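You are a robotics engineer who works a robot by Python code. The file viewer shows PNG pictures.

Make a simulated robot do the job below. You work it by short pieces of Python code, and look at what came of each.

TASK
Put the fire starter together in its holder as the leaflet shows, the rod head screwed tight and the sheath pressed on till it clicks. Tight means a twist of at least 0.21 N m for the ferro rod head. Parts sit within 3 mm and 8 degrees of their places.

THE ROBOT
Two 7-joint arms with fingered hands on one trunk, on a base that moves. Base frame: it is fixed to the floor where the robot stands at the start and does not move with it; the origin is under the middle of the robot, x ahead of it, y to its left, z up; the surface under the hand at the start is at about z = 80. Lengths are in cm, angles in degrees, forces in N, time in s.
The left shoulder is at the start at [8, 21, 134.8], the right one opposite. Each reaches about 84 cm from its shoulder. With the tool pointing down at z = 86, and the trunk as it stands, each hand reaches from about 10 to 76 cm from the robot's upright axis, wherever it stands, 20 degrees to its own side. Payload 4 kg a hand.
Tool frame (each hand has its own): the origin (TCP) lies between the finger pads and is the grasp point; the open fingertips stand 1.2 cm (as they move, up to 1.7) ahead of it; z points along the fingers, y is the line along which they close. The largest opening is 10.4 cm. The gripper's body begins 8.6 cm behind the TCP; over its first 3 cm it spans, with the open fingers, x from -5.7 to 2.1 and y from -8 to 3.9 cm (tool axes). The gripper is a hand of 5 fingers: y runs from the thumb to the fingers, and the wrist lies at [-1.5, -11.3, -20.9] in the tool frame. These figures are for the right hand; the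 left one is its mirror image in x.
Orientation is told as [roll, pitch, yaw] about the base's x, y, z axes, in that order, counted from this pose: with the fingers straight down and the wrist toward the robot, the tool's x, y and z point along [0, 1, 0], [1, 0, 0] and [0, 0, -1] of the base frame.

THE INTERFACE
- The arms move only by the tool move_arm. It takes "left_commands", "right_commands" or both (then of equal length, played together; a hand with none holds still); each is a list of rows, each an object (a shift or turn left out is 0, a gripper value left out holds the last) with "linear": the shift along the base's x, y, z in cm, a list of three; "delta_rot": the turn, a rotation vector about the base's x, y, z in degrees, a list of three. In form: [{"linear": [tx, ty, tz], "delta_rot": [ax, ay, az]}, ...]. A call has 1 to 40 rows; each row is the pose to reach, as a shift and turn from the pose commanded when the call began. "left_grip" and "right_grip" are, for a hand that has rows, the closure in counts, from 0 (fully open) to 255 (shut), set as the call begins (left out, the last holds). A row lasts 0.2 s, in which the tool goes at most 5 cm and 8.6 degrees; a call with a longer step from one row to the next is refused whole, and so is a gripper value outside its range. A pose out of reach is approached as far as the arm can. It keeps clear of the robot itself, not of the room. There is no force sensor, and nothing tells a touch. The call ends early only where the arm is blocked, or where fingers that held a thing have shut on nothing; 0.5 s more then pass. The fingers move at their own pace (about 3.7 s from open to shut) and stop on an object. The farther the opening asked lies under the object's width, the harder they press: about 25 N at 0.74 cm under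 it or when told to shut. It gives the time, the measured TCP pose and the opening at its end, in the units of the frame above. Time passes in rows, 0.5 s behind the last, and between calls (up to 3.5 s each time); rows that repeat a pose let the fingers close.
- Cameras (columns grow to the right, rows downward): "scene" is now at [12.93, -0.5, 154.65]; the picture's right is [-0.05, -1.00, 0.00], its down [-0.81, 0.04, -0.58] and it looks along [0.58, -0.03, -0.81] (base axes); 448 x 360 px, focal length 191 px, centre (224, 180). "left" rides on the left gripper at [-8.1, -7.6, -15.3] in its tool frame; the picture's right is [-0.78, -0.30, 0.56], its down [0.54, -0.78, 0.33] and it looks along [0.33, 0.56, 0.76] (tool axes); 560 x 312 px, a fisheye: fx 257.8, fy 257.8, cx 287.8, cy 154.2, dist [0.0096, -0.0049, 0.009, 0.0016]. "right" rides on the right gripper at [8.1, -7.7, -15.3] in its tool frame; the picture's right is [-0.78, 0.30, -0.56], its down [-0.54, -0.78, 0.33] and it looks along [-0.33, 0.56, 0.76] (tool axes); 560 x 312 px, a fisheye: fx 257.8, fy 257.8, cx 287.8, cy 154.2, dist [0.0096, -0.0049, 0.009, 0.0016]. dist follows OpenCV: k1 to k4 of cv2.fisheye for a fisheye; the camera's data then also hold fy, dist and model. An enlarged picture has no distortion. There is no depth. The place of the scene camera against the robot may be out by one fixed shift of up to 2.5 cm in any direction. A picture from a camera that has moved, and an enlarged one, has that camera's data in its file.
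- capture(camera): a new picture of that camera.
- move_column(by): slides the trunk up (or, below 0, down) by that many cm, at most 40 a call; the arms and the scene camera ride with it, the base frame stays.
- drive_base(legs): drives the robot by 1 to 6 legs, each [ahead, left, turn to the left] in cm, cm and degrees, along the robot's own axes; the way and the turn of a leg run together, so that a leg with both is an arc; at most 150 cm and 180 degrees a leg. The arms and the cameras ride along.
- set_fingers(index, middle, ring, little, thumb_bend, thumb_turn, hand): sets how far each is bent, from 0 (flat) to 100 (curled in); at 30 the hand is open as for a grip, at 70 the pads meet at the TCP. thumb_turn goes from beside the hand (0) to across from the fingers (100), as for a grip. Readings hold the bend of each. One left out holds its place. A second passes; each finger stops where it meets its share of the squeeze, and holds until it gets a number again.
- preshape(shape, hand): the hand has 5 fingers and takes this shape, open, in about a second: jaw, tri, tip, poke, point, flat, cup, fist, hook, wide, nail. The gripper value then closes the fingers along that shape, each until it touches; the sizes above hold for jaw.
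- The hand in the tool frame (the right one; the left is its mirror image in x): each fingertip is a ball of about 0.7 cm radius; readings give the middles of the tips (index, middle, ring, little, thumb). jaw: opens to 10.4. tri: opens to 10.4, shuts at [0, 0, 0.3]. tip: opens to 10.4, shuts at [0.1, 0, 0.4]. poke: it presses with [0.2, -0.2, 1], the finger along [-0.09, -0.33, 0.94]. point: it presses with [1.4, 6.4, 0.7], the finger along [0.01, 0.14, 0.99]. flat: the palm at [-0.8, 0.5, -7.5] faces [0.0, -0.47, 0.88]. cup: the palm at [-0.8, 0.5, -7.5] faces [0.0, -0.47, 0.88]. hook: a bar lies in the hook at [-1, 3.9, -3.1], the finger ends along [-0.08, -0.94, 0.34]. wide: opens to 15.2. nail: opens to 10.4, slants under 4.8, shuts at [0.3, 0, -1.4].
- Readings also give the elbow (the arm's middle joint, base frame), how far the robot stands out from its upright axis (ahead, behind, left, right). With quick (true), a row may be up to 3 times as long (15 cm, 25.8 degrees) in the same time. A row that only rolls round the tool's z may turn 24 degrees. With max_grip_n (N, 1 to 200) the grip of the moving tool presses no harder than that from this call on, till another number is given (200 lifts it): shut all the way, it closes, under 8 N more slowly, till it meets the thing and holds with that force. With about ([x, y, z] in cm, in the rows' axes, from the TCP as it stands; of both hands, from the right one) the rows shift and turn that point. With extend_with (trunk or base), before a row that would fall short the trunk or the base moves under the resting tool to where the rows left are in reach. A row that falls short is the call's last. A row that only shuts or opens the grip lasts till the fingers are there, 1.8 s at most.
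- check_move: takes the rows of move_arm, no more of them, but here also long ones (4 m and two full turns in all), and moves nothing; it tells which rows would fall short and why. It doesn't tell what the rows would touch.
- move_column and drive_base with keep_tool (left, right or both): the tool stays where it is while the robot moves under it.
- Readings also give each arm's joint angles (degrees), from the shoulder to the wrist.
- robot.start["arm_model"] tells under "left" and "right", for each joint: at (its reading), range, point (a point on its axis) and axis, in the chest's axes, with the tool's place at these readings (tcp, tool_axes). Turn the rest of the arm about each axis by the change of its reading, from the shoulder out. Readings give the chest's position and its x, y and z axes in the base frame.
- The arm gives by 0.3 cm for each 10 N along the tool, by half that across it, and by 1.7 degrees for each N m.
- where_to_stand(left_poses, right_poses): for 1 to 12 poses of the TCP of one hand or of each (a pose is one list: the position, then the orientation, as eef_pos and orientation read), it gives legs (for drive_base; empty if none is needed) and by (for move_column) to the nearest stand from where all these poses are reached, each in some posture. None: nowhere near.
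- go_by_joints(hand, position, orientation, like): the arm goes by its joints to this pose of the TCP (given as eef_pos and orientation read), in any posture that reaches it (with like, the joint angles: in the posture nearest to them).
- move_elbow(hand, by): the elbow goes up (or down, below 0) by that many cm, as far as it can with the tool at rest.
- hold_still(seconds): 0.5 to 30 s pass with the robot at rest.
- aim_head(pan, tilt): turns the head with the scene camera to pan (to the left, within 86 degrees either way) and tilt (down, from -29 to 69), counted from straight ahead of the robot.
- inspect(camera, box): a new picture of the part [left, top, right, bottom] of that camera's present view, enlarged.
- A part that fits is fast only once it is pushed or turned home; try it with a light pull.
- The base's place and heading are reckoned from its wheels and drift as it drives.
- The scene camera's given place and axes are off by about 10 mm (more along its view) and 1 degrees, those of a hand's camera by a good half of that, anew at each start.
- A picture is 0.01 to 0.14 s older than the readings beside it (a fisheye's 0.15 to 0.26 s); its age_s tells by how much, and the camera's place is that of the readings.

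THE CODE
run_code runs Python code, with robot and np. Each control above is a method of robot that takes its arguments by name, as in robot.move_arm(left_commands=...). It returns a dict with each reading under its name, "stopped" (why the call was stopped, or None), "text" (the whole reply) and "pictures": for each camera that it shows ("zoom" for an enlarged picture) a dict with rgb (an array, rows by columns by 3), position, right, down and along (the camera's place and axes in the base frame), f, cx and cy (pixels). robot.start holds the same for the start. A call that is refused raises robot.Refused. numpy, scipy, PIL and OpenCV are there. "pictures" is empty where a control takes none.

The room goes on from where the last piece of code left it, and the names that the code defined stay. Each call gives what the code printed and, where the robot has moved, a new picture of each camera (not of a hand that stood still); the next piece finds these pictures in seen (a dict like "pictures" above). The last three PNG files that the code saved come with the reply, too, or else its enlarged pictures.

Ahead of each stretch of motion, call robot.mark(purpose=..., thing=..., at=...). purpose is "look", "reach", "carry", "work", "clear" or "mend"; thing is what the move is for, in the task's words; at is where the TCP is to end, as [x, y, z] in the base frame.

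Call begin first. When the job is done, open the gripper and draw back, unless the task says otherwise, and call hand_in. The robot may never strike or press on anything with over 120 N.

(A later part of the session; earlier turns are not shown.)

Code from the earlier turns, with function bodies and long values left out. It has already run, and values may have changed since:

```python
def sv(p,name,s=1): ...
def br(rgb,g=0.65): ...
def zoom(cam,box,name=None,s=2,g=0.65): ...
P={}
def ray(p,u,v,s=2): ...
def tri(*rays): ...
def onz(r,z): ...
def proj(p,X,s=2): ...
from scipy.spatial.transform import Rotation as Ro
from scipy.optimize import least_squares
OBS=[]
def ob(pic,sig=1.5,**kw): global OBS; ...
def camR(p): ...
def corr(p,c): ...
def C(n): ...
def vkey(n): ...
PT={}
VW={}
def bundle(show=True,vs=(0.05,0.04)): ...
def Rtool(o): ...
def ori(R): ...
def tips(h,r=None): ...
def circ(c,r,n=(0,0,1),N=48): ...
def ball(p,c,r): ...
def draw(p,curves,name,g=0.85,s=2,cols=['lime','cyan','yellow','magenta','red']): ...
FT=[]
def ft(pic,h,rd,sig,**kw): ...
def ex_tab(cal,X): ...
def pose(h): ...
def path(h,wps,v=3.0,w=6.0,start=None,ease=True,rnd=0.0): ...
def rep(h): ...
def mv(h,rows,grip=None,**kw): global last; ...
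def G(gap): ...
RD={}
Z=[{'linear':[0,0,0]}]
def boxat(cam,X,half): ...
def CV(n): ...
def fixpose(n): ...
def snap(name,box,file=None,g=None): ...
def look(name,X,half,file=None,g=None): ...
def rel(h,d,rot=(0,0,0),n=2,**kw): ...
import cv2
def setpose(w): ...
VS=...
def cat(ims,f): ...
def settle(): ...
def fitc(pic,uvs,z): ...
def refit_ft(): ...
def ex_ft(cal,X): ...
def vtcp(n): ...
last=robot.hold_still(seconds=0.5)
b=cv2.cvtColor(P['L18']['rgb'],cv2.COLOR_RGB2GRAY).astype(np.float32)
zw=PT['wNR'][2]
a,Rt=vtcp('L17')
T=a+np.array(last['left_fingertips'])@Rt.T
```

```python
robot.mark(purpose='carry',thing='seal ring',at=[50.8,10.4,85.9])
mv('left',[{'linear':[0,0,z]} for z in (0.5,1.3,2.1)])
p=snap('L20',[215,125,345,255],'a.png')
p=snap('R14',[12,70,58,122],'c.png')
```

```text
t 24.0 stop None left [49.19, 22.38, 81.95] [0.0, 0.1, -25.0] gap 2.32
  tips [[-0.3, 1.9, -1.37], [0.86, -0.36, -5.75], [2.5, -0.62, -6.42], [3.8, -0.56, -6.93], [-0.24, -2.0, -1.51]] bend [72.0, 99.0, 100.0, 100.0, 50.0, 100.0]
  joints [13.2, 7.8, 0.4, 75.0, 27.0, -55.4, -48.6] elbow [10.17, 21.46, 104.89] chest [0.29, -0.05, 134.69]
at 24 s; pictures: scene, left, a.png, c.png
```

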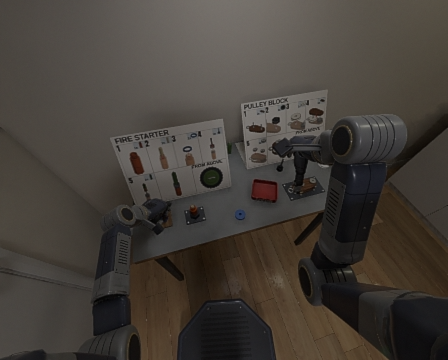

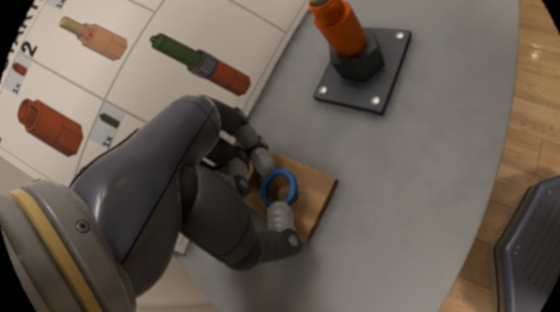

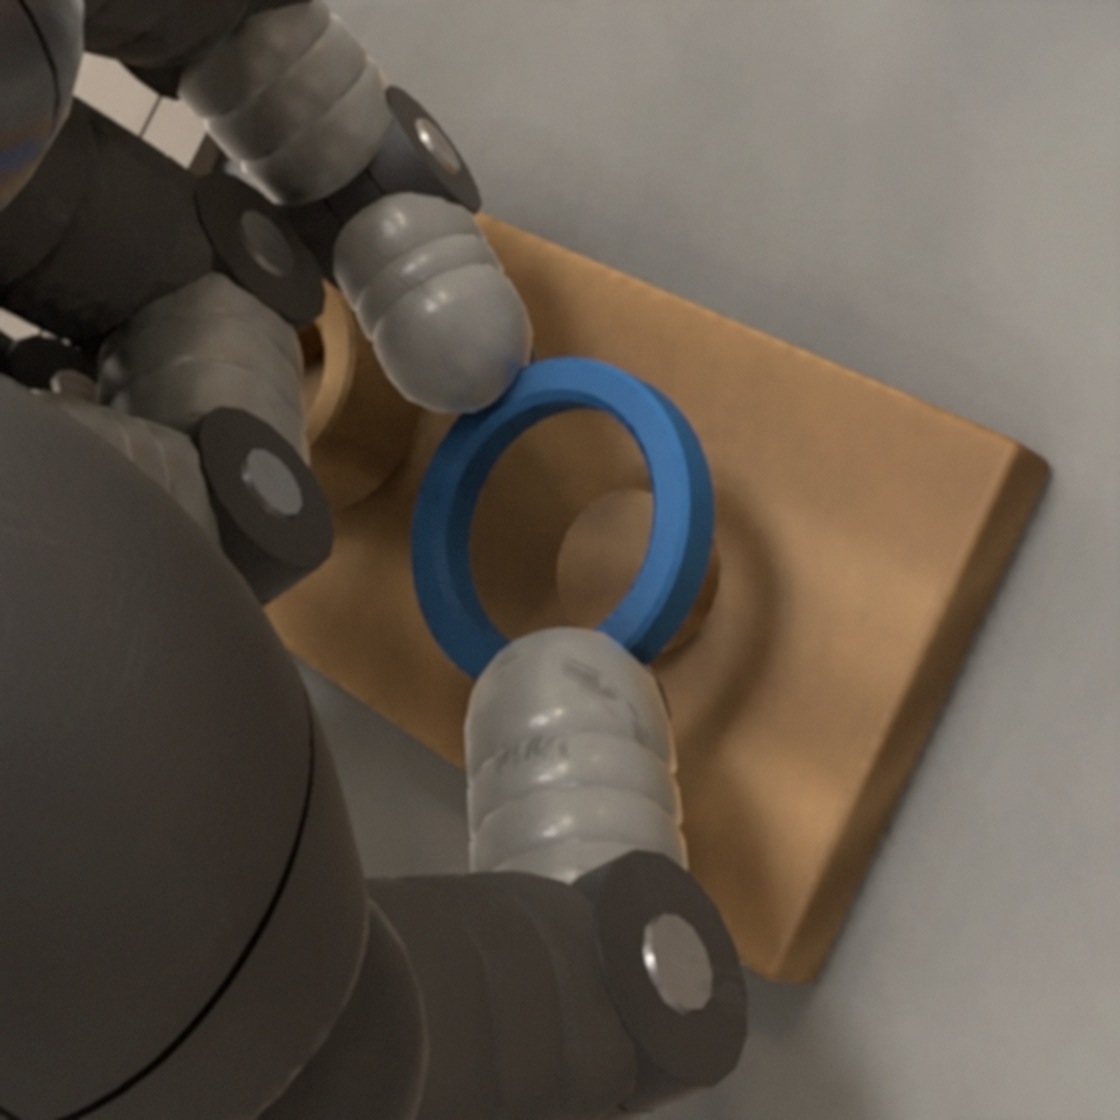

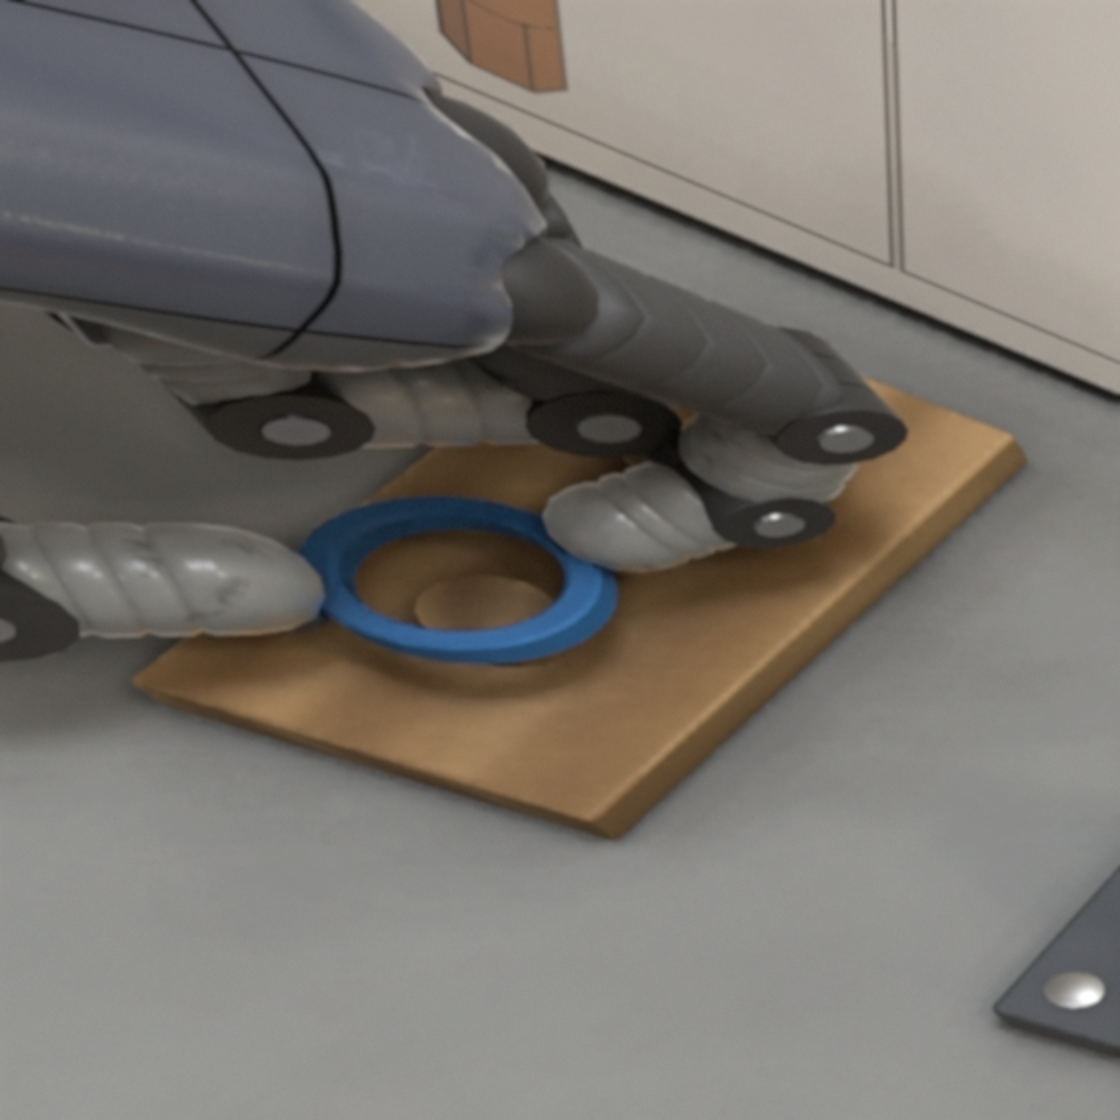

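```python
def soft(rows):
    a,b=rows[-2],rows[-1]
    m={k:(0.25*np.array(a.get(k,[0,0,0]))+0.75*np.array(b[k])).tolist() for k in b}
    return rows[:-1]+[m,b,b]
rows=soft(path('left',[([49.2,21.5,86],None),([50.0,16,89.3],None),([50.8,10.5,89.3],None),([50.8,10.5,87.9],None)],v=2.2,rnd=0.7,start=(np.array([49.08,22.32,82.0]),pose('left')[1])))
mv('left',rows)
t=PT['top']
look('L21',t+[0,0,-2],75,'a.png'); look('R15',t+[0,0,-1],28,'b.png'); look('S5',t+[0,0,-1],17,'c.png')
```

```text
t 26.6 stop None left [50.71, 10.52, 87.98] [-0.2, 0.1, -25.0] gap 2.32
  tips [[-0.3, 1.9, -1.37], [0.86, -0.36, -5.75], [2.5, -0.62, -6.42], [3.8, -0.56, -6.93], [-0.24, -2.0, -1.51]] bend [72.0, 99.0, 100.0, 100.0, 50.0, 100.0]
  joints [-0.5, 10.4, -8.4, 83.6, 12.8, -58.5, -19.0] elbow [11.37, 21.08, 105.09] chest [0.25, 0.04, 134.77]
at 27 s; pictures: scene, left, a.png, b.png, c.png
```

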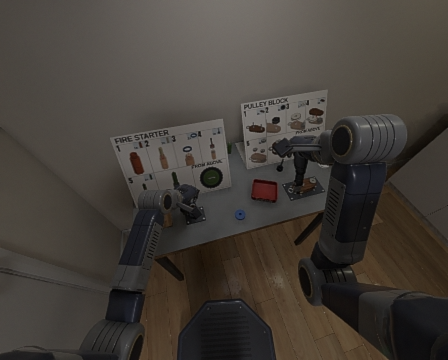

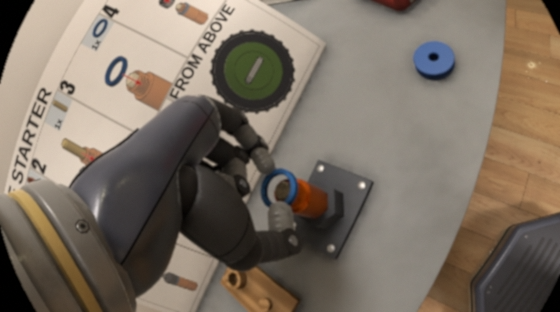

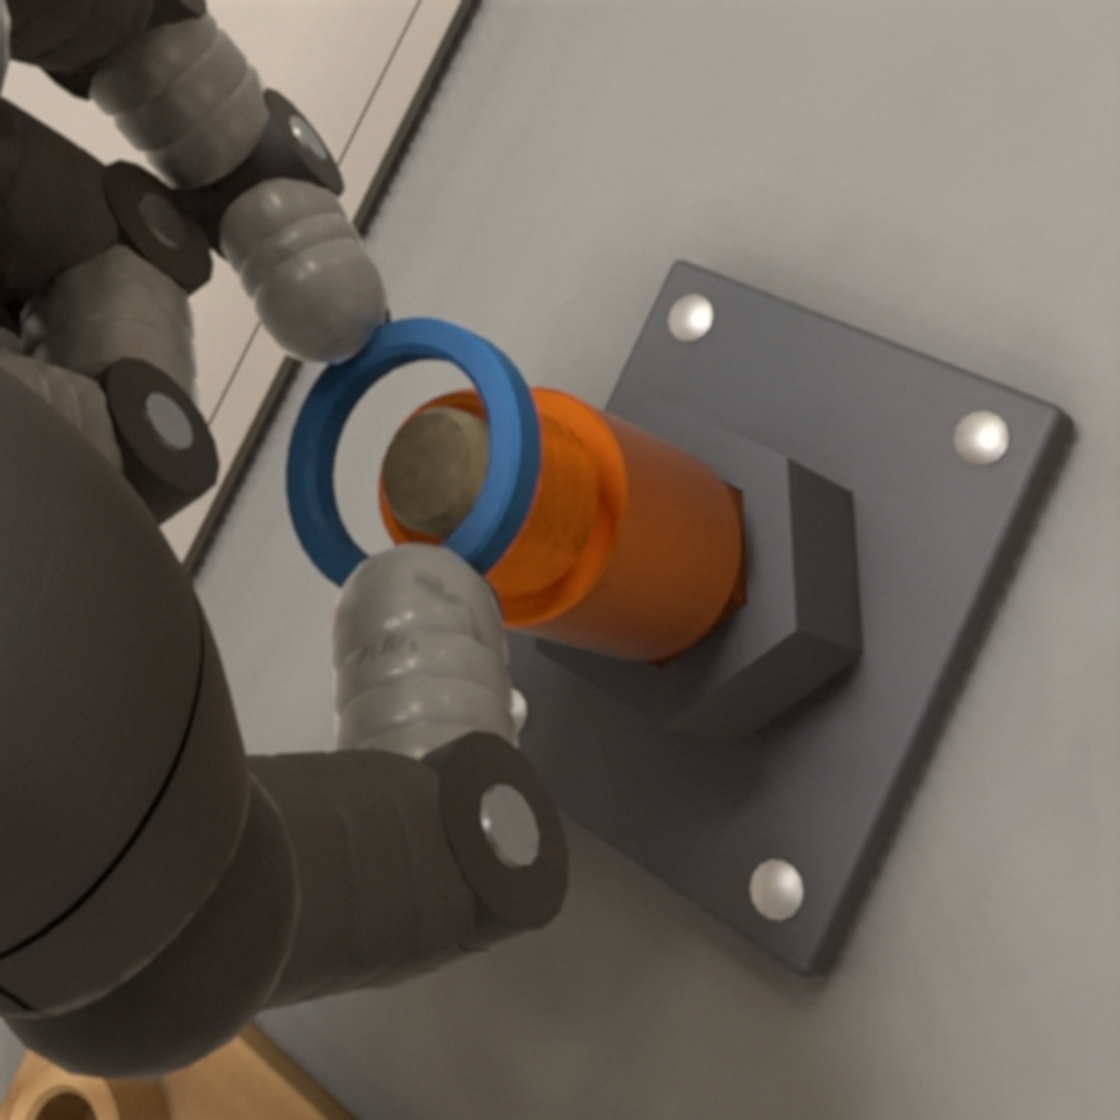

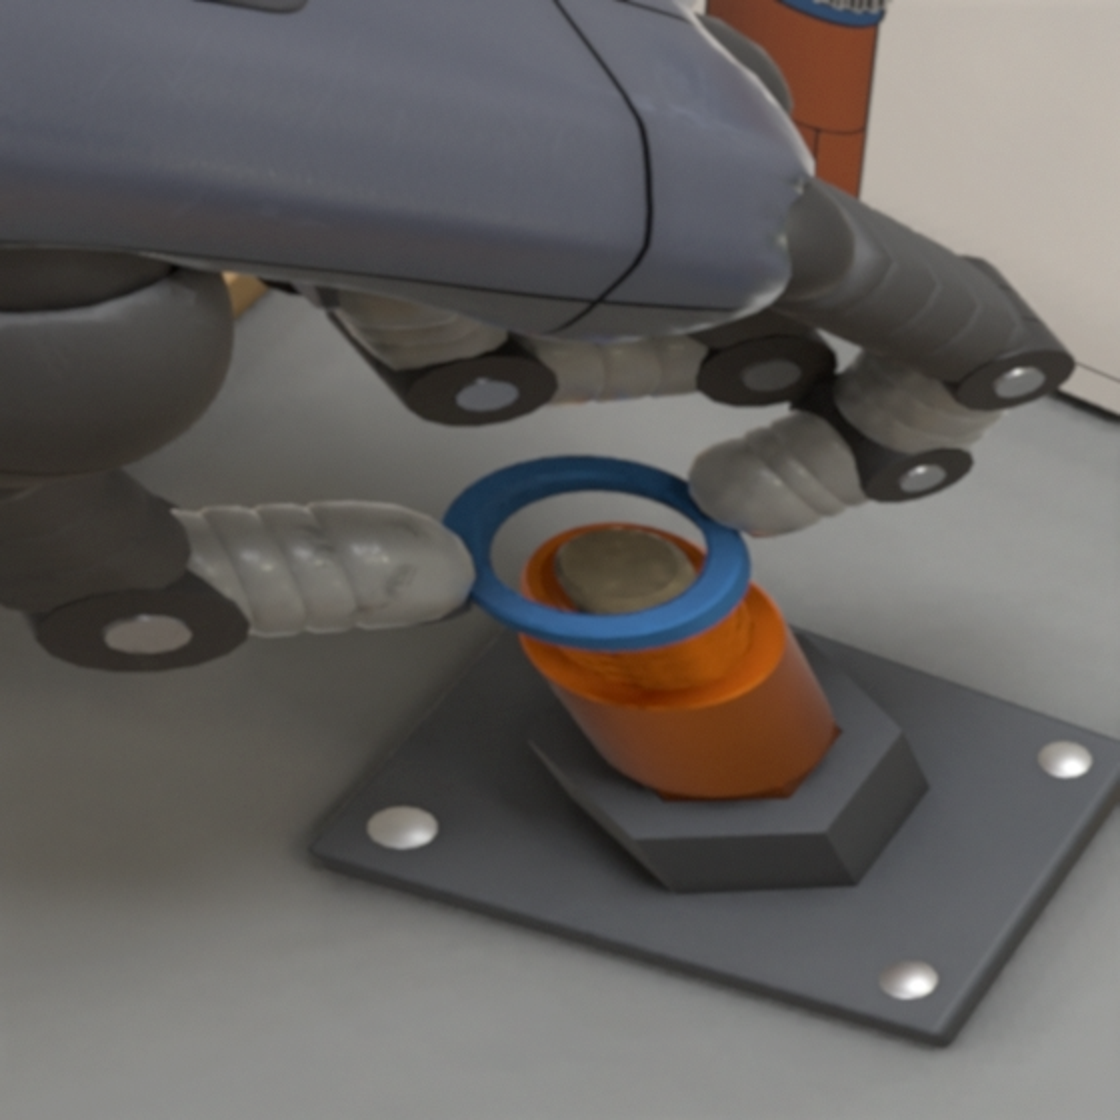

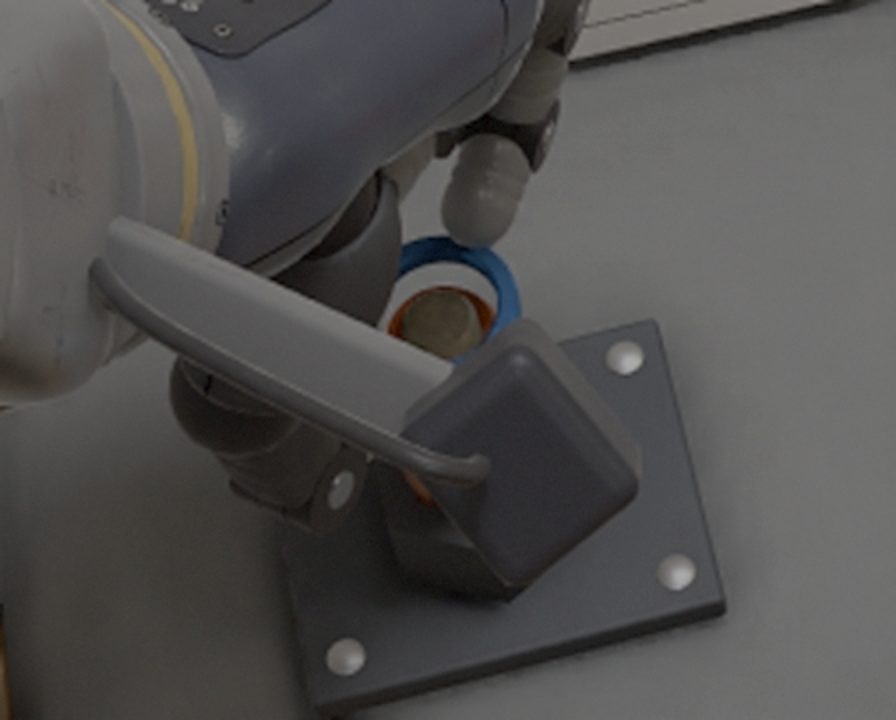

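```python
ob('L21',2,sFR=(691,317),sNR=(981,437),sNL=(776,889),hA=(788,458),hB=(798,631))
ob('R15',2,sNL=(403,828),sNR=(909,980),sFR=(1065,759),hB=(634,840),hA=(825,833))
ob('S5',1.5,sFR=(625,357),sNR=(676,572),sNL=(345,657))
setpose(0.5); VW.clear(); bundle(show=['top','peg','sNL'],vs=VS)
def edges(n,maskf):
    im=cv2.GaussianBlur(P[n]['rgb'].astype(np.float32),(0,0),0.7); im=cv2.resize(im,None,fx=2,fy=2,interpolation=cv2.INTER_CUBIC)
    m=maskf(im).astype(np.uint8); cs,_=cv2.findContours(m,cv2.RETR_LIST,cv2.CHAIN_APPROX_NONE)
    return np.concatenate([c[:,0] for c in cs if len(c)>100])
blue=lambda im:(im[...,2]-im[...,0])>0.3*(im[...,2]+8)
c0=PT['top']+[0,0,1.0]; E=[]
for n in('L21','R15','S5'):
    e=edges(n,blue)[::4]; p=CV(n); rs=[ray(p,*uv) for uv in e]
    rs=[r for r in rs if np.linalg.norm(np.cross(c0-r[0],r[1]))<2]; print(n,len(rs)); E+=rs
O=np.array([r[0] for r in E]);D=np.array([r[1] for r in E]); s0=((c0-O)*D).sum(1)
XS=O[:,None]+D[:,None]*(s0[:,None]+np.linspace(-2,2,200))[...,None]
def fr(x):
    n=np.array([x[3],x[4],1]);n/=np.linalg.norm(n);q=XS-x[:3];h=q@n;r=np.sqrt((q**2).sum(-1)-h*h)
    a=np.abs(r-x[5])-x[6]+.08;b=np.abs(h)-x[7]+.08
    d=np.hypot(np.maximum(a,0),np.maximum(b,0))+np.minimum(np.maximum(a,b),0)-.08
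    return d.min(1)
s=least_squares(fr,np.r_[c0,0,0,1.3,.2,.22],loss='cauchy',f_scale=0.015); x=s.x; print(x, x[:3]-PT['top'],np.degrees(x[3:5]),np.median(np.abs(s.fun)))
a,Rt=vtcp('L21'); print(a,Rt.T@(x[:3]-a))
t=PT['top']; nn=[x[3],x[4],1]
ims=[]
for n in('L21','R15','S5'):
    p=CV(n); c=proj(p,t+[0,0,.3],3).astype(int)
    im=draw(p,[circ(t-[0,0,.1],1.03),circ(t-[0,0,1.5],1.38),circ(x[:3],x[5]+x[6],nn)],None,s=3); ims.append(im.crop((c[0]-260,c[1]-260,c[0]+260,c[1]+260)))
cat(ims,'a.png')
```

```text
L [-0.45  0.53  0.09  0.16  0.56  0.14] +- [0.15 0.16 0.15 0.06 0.07 0.12]
R [ 0.2  -0.55 -0.17 -0.38  0.13  0.49] +- [0.18 0.17 0.13 0.1  0.1  0.14]
S [ 0.65  0.01  0.19 -0.74 -0.78  2.69] +- [0.21 0.21 0.17 0.28 0.27 0.17]
peg [48.8  22.17 81.29] [0.1  0.08 0.16]
sNL [47.61 12.86 80.73] [0.09 0.07 0.15]
top [50.64 10.26 87.71] [0.09 0.06 0.14]
cost 42.71437750742875 237
L21 284
R15 313
S5 91
[50.571 10.202 88.658 -0.027  0.019  1.284  0.171  0.201] [-0.07  -0.056  0.948] [-1.535  1.072] 0.010273947538388471
[50.716 10.447 87.865] [-0.286 -0.03  -0.792]
at 27 s; pictures: a.png
```

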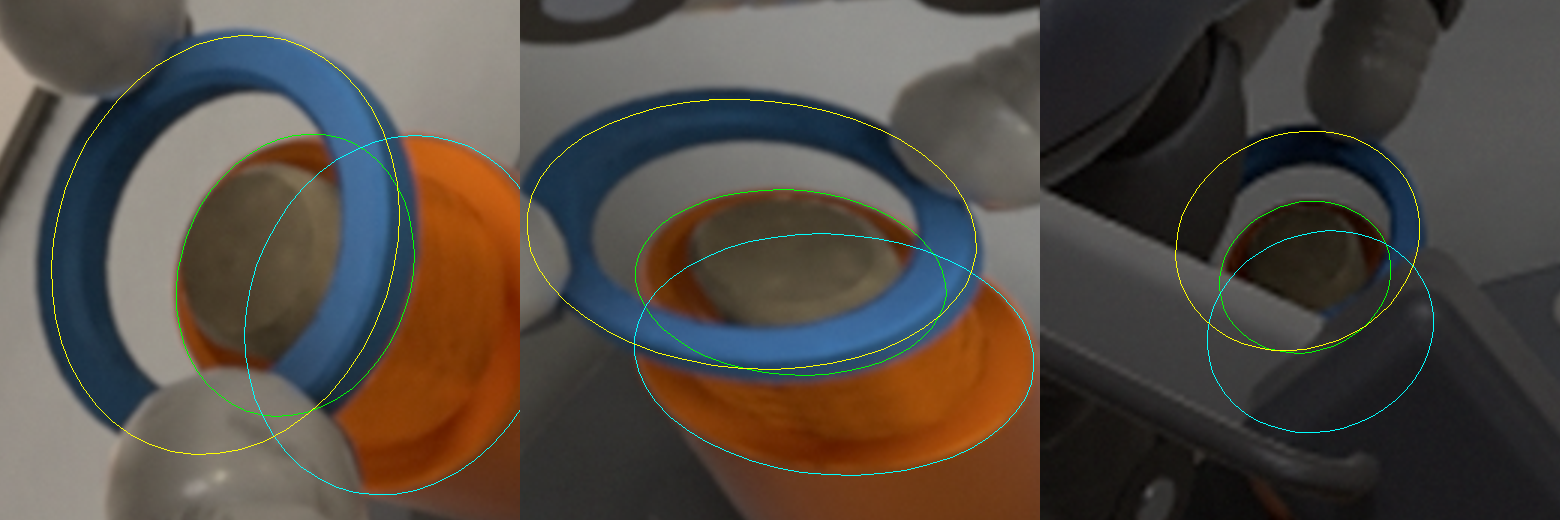

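```python
mv('left',[{'linear':[0.06,0.05,z]} for z in (-0.3,-0.55,-0.8,-1.05,-1.25)])
look('L22',t+[0,0,-1],60,'a.png'); look('R16',t+[0,0,-1],28,'b.png')
```

```text
t 27.9 stop None left [50.82, 10.41, 86.79] [-0.1, 0.1, -25.0] gap 2.32
  tips [[-0.3, 1.9, -1.37], [0.86, -0.36, -5.75], [2.5, -0.62, -6.42], [3.8, -0.56, -6.93], [-0.24, -2.0, -1.51]] bend [72.0, 99.0, 100.0, 100.0, 50.0, 100.0]
  joints [-0.4, 10.2, -8.4, 81.4, 13.2, -56.2, -19.7] elbow [11.35, 21.18, 104.97] chest [0.27, 0.04, 134.77]
at 28 s; pictures: scene, left, a.png, b.png
```

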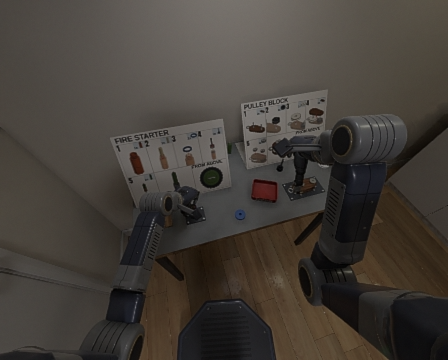

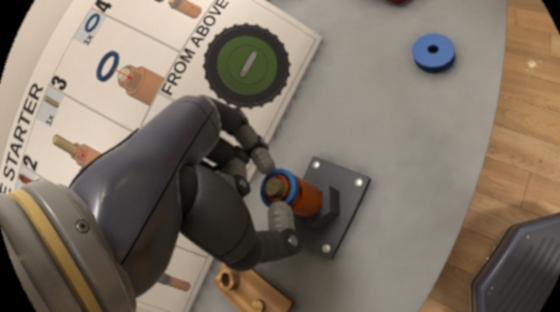

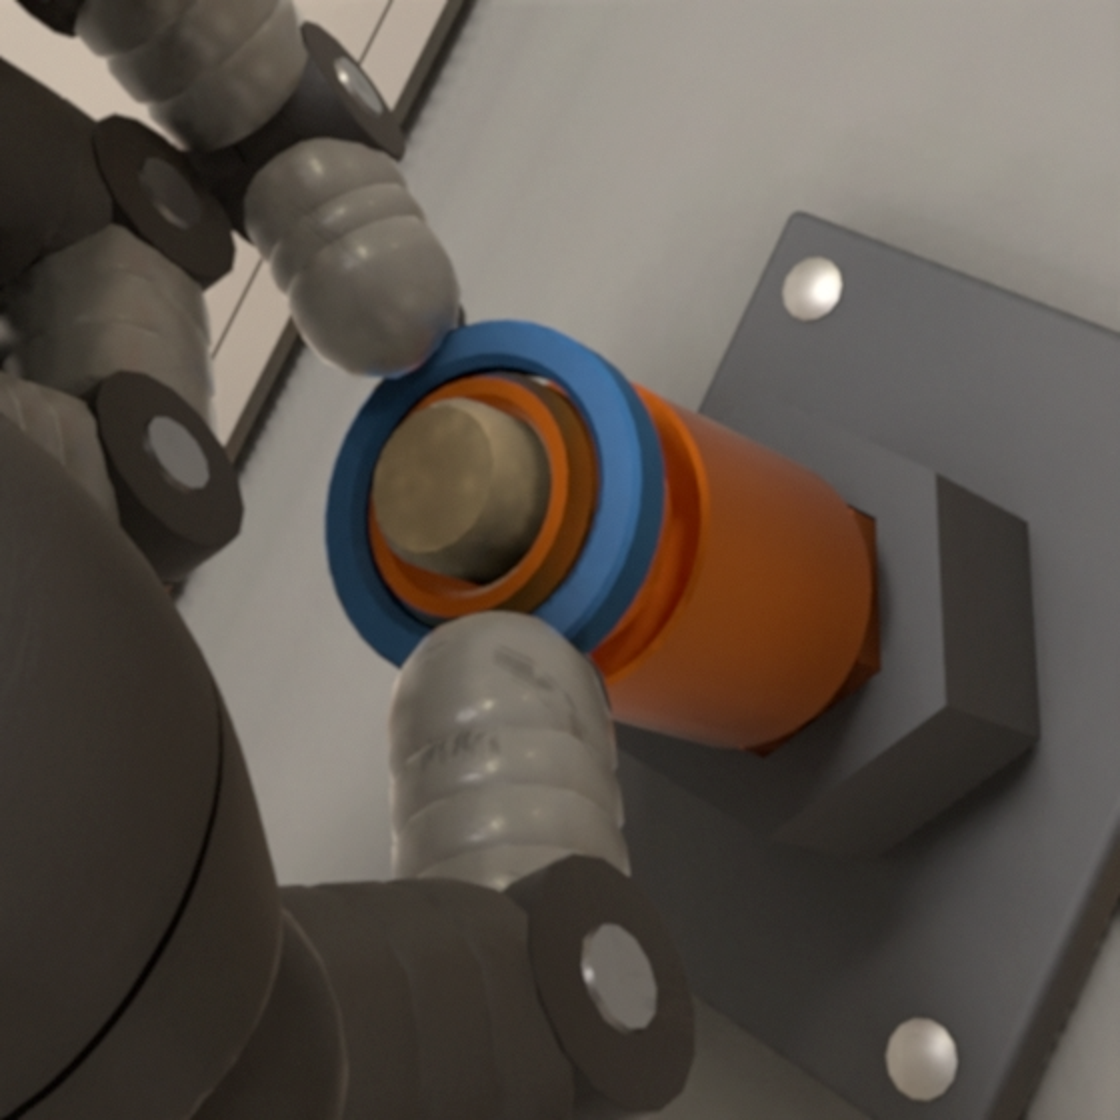

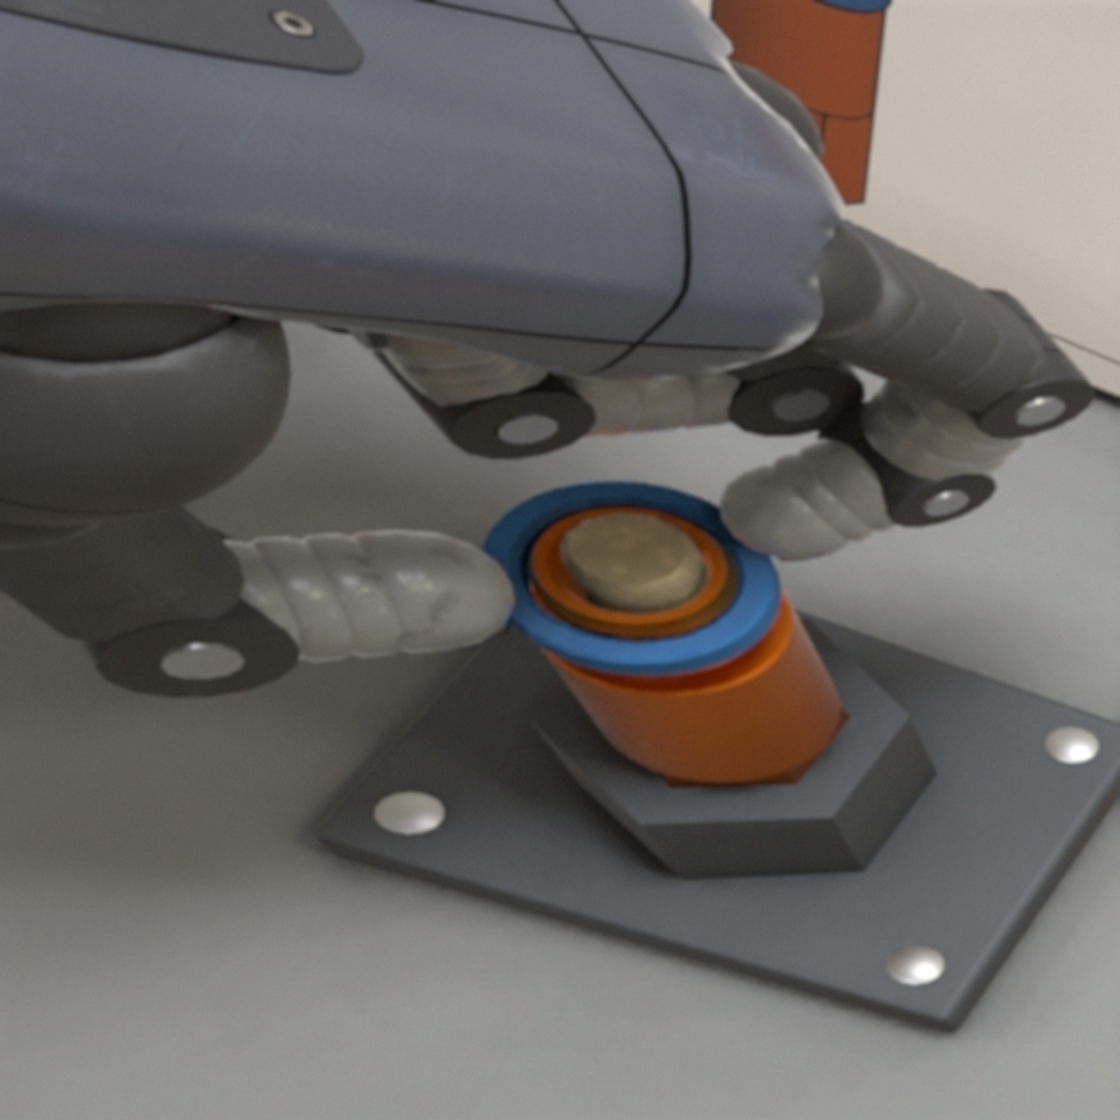

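```python
mv('left',[{'linear':[0,0,z]} for z in (-0.35,-0.65,-0.88)])
robot.mark(purpose='clear',thing='seal ring',at=[50.8,10.5,90.5])
mv('left',Z,grip=G(4.2))
mv('left',soft([{'linear':[0,0,z]} for z in (0.8,2.2,3.6,4.6)]))
look('L23',t+[0,0,-2],55,'a.png'); snap('R17',[20,60,200,240],'b.png'); snap('S6',[105,160,225,256],'c.png')
```

```text
t 28.8 stop None left [50.72, 10.58, 85.81] [-0.1, 0.1, -25.0] gap 2.33
  tips [[-0.3, 1.9, -1.37], [0.86, -0.36, -5.75], [2.5, -0.62, -6.42], [3.8, -0.56, -6.93], [-0.24, -2.0, -1.51]] bend [72.0, 99.0, 100.0, 100.0, 50.0, 100.0]
  joints [-0.4, 10.1, -8.4, 79.9, 13.5, -54.6, -20.2] elbow [11.45, 21.45, 105.01] chest [0.22, 0.04, 134.78]
t 30.3 stop None left [50.88, 10.5, 85.73] [-0.1, 0.1, -25.0] gap 4.18
  tips [[-0.18, 2.76, -1.41], [0.81, -0.33, -4.8], [2.49, -0.69, -5.63], [3.7, -0.85, -6.2], [-0.16, -2.86, -1.51]] bend [63.0, 93.0, 95.0, 97.0, 42.0, 100.0]
  joints [-0.4, 10.1, -8.4, 79.7, 13.5, -54.4, -20.2] elbow [11.45, 21.45, 105.01] chest [0.26, 0.03, 134.77]
t 31.9 stop None left [50.89, 10.52, 90.47] [-0.1, 0.1, -25.0] gap 4.18
  tips [[-0.18, 2.76, -1.41], [0.86, -0.43, -4.72], [2.49, -0.69, -5.63], [3.7, -0.85, -6.2], [-0.16, -2.86, -1.51]] bend [63.0, 93.0, 95.0, 96.0, 42.0, 100.0]
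  joints [-0.5, 11.3, -8.3, 87.3, 12.4, -63.0, -17.9] elbow [11.81, 21.2, 104.85] chest [0.26, 0.03, 134.77]
at 32 s; pictures: scene, left, a.png, b.png, c.png
```

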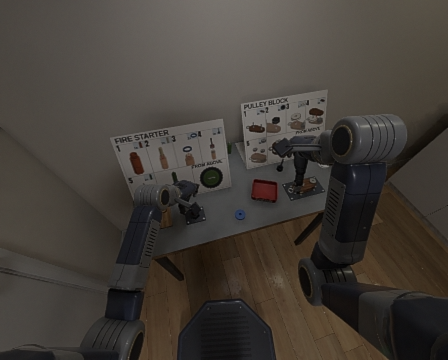

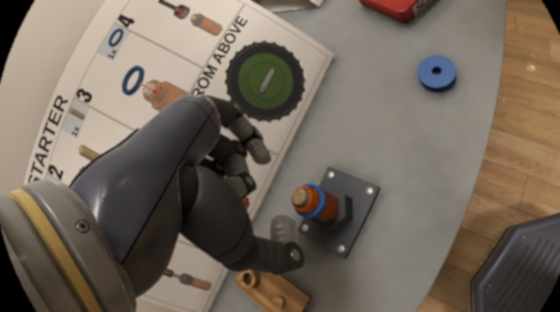

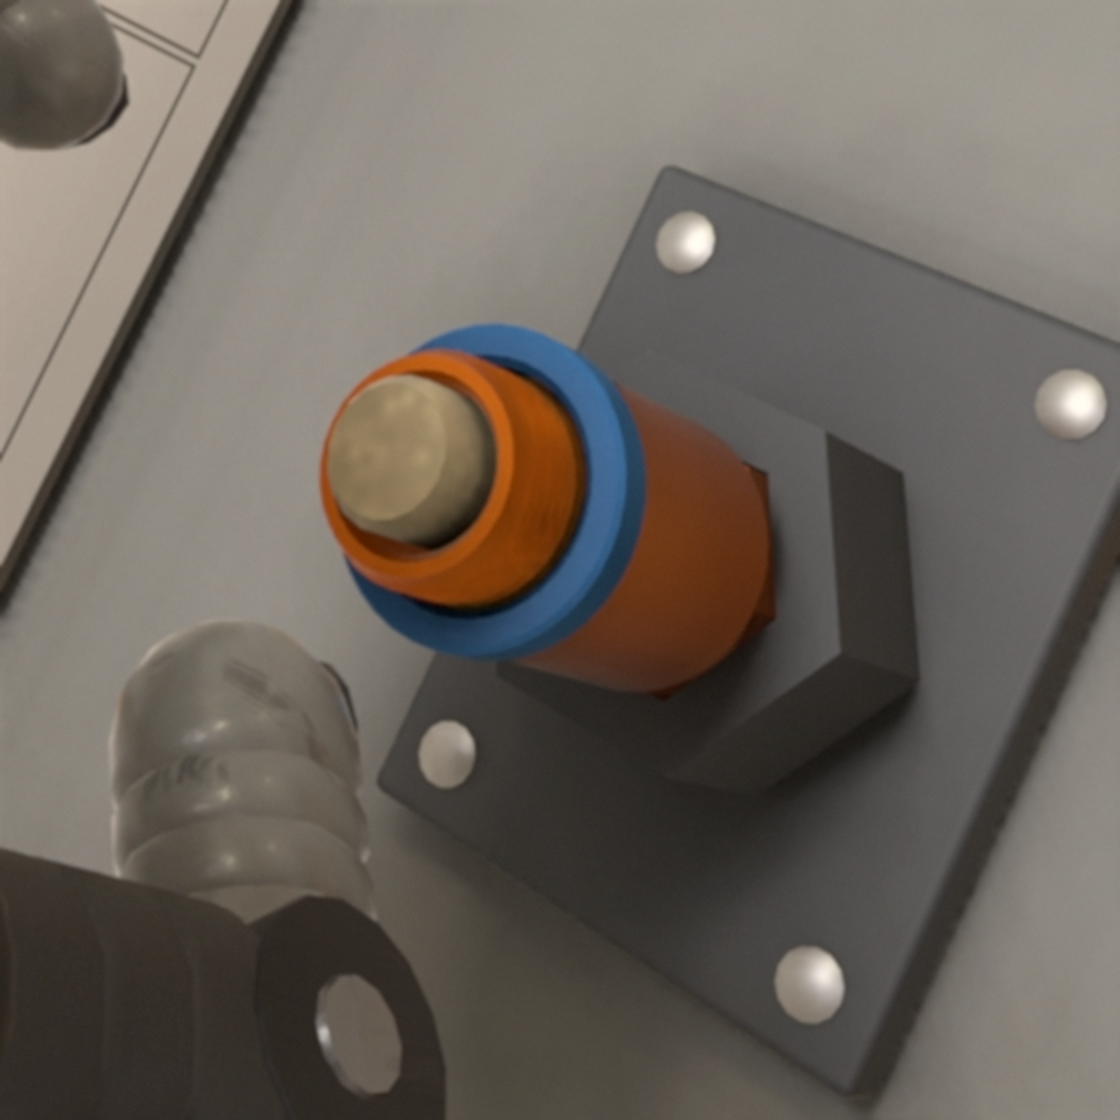

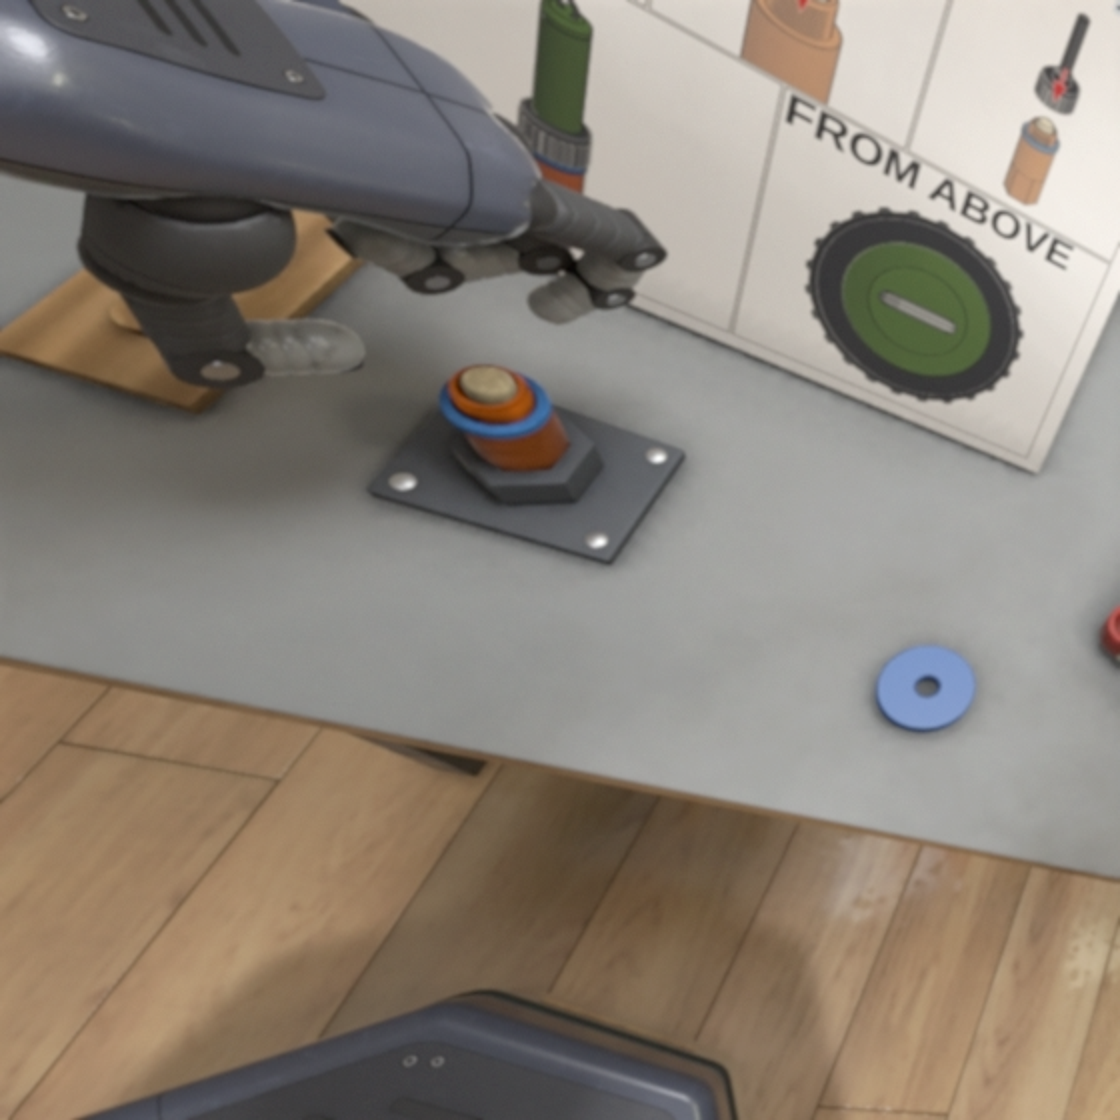

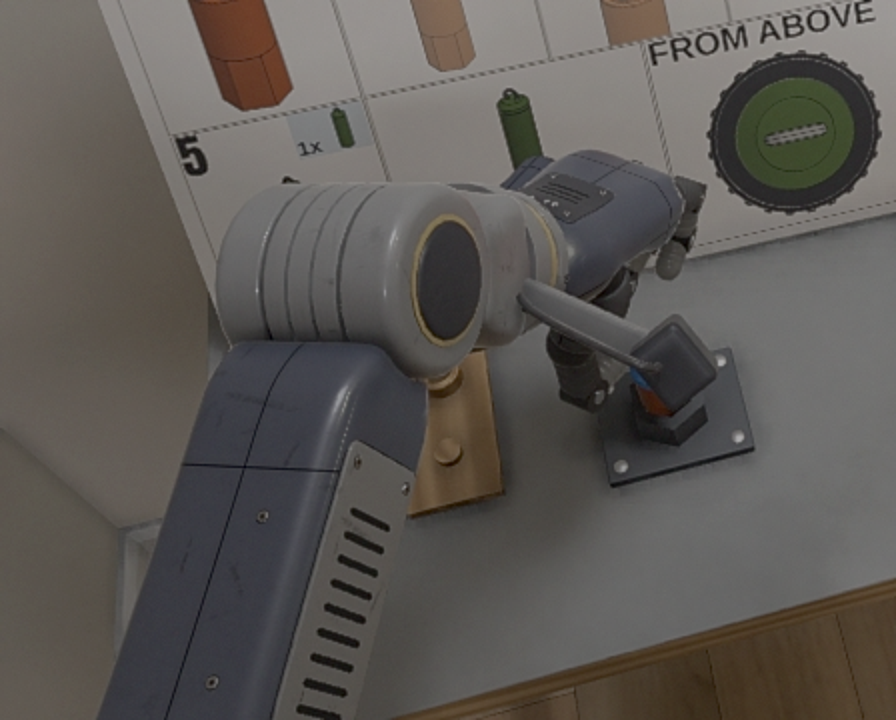

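```python
ob('L23',2,sFR=(686,241),sNR=(1070,404),sNL=(809,985),sFL=(447,754),hA=(826,430),hB=(841,654),top=(415,465))
setpose(0.5); bundle(vs=VS,show=['top','b1BR','b1TR','b2BL','b2TL','b2TR','b2back','shtop','hdtop'])
AM=robot.start['arm_model']
def fk(h,q):
    m=AM[h]; R=np.eye(3);t=np.zeros(3); pts=[];ax=[]
    for i in range(7):
        a=np.array(m['axis'][i]);p=np.array(m['point'][i]); pts.append(R@p+t);ax.append(R@a)
        Ri=Ro.from_rotvec(a*np.radians(q[i]-m['at'][i])).as_matrix(); t=R@(p-Ri@p)+t; R=R@Ri
    return R@np.array(m['tcp'])+t,R@np.array(m['tool_axes']).T,np.array(pts),np.array(ax)
ch=np.array(last['chest position'])
a,R,pts,ax=fk('left',last['left_joint angles']); print(a+ch,ori(R),pts+ch)
def handS(h,gap=4.0):
    W=np.array([-1.5,-11.3,-20.9]);a=np.array([0,.6048,.7964]);nb=np.array([0,.7964,-.6048]);S=[]
    for s in(2,4,6,8): S.append(np.r_[W+s*a,3.5])
    for s in(10,12): S.append(np.r_[W+s*a,3.3])
    for s in(13,15,17,19):
        for x in(-3.9,-1.7,0.5): S.append(np.r_[x,(W+s*a+0.0*nb)[1:],1.9])
    cam=np.array([8.1,-7.7,-15.3])-1.2*np.array([-.33,.56,.76]); S.append(np.r_[cam,2.4])
    for k in(.3,.55,.8): S.append(np.r_[cam*(1-k)+k*(W+5*a),1.3])
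    S+= [[0,-4.2,-9.5,2.4],[0,-4,-6.5,1.7],[0,-2.2-gap/2.5,-3.2,1.3],[0,-.75-gap/2,.2,.85]]
    for x in(0.8,-0.9): S+=[[x,2.3+gap/4,-3.8,1.05],[x,1.7+gap/2.5,-1.6,.9],[x,.7+gap/2,.4,.75]]
    for x in(-2.7,-4.6): S+=[[x,2.6,-3.2,1.05],[x,.5,-3,.9]]
    S=np.array(S,float)
    if h=='left': S[:,0]*=-1
    return S
def armS(h,q,ch,Rc=np.eye(3)):
    a,R,pts,ax=fk(h,q); S=[]
    for k in(-2.2,0,2.2): S.append(np.r_[pts[5]+k*ax[5],4.2])
    for k in np.linspace(.2,1,6): S.append(np.r_[pts[5]*(1-k)+k*pts[3],4.6+0.8*k])
    for k in np.linspace(.2,1,4): S.append(np.r_[pts[3]*(1-k)+k*pts[1],5.5])
    S=np.array(S);S[:,:3]=S[:,:3]@Rc.T+ch; return S
def show_model(n,h,f,gap=4):
    p=CV(n); a,R=pose(h); S=handS(h,gap); S[:,:3]=S[:,:3]@R.T+a; A=armS(h,last[h+'_joint angles'],np.array(last['chest position']),np.array(last['chest axes']).T)[:6]
    draw(p,[ball(p,s[:3],s[3]) for s in np.r_[S,A]],f,g=0.7,cols=['lime'])
show_model('S6','left','a.png')
snap('S7',[260,100,420,228]); show_model('S7','right','b.png',10.4)
show_model('R17','left','c.png')
```

```text
L [-0.45  0.49  0.06  0.18  0.56  0.12] +- [0.15 0.15 0.15 0.06 0.06 0.12]
R [ 0.22 -0.55 -0.17 -0.37  0.13  0.49] +- [0.18 0.17 0.13 0.1  0.1  0.14]
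S [ 0.67  0.    0.17 -0.72 -0.79  2.7 ] +- [0.21 0.21 0.17 0.27 0.27 0.17]
b1BR [64.2  -5.99 80.35] [0.15 0.08 0.19]
b1TR [ 79.31  -2.86 106.3 ] [0.39 0.12 0.25]
b2BL [ 73.99 -14.36  80.36] [0.2  0.12 0.2 ]
b2TL [ 88.63 -11.08 106.49] [0.57 0.13 0.31]
b2TR [ 97.46 -51.92 106.69] [0.83 0.57 0.43]
b2back [ 93.29 -10.18  79.64] [0.98 0.15 0.88]
hdtop [ 73.14 -30.32  81.72] [0.27 0.2  0.27]
shtop [86.21 -6.55 86.15] [0.85 0.14 0.75]
top [50.65 10.25 87.75] [0.09 0.06 0.14]
cost 45.957086967013524 251
[50.655 10.546 90.553] [  0.062  -0.089 -24.957] [[  7.95   21.03  141.8  ]
 [  7.96   21.031 134.8  ]
 [  9.751  21.014 125.975]
 [ 11.964  21.287 105.001]
 [ 21.044  19.804 108.408]
 [ 40.966  16.69  111.458]
 [ 44.793  14.916 105.88 ]]
at 32 s; pictures: a.png, b.png, c.png
```

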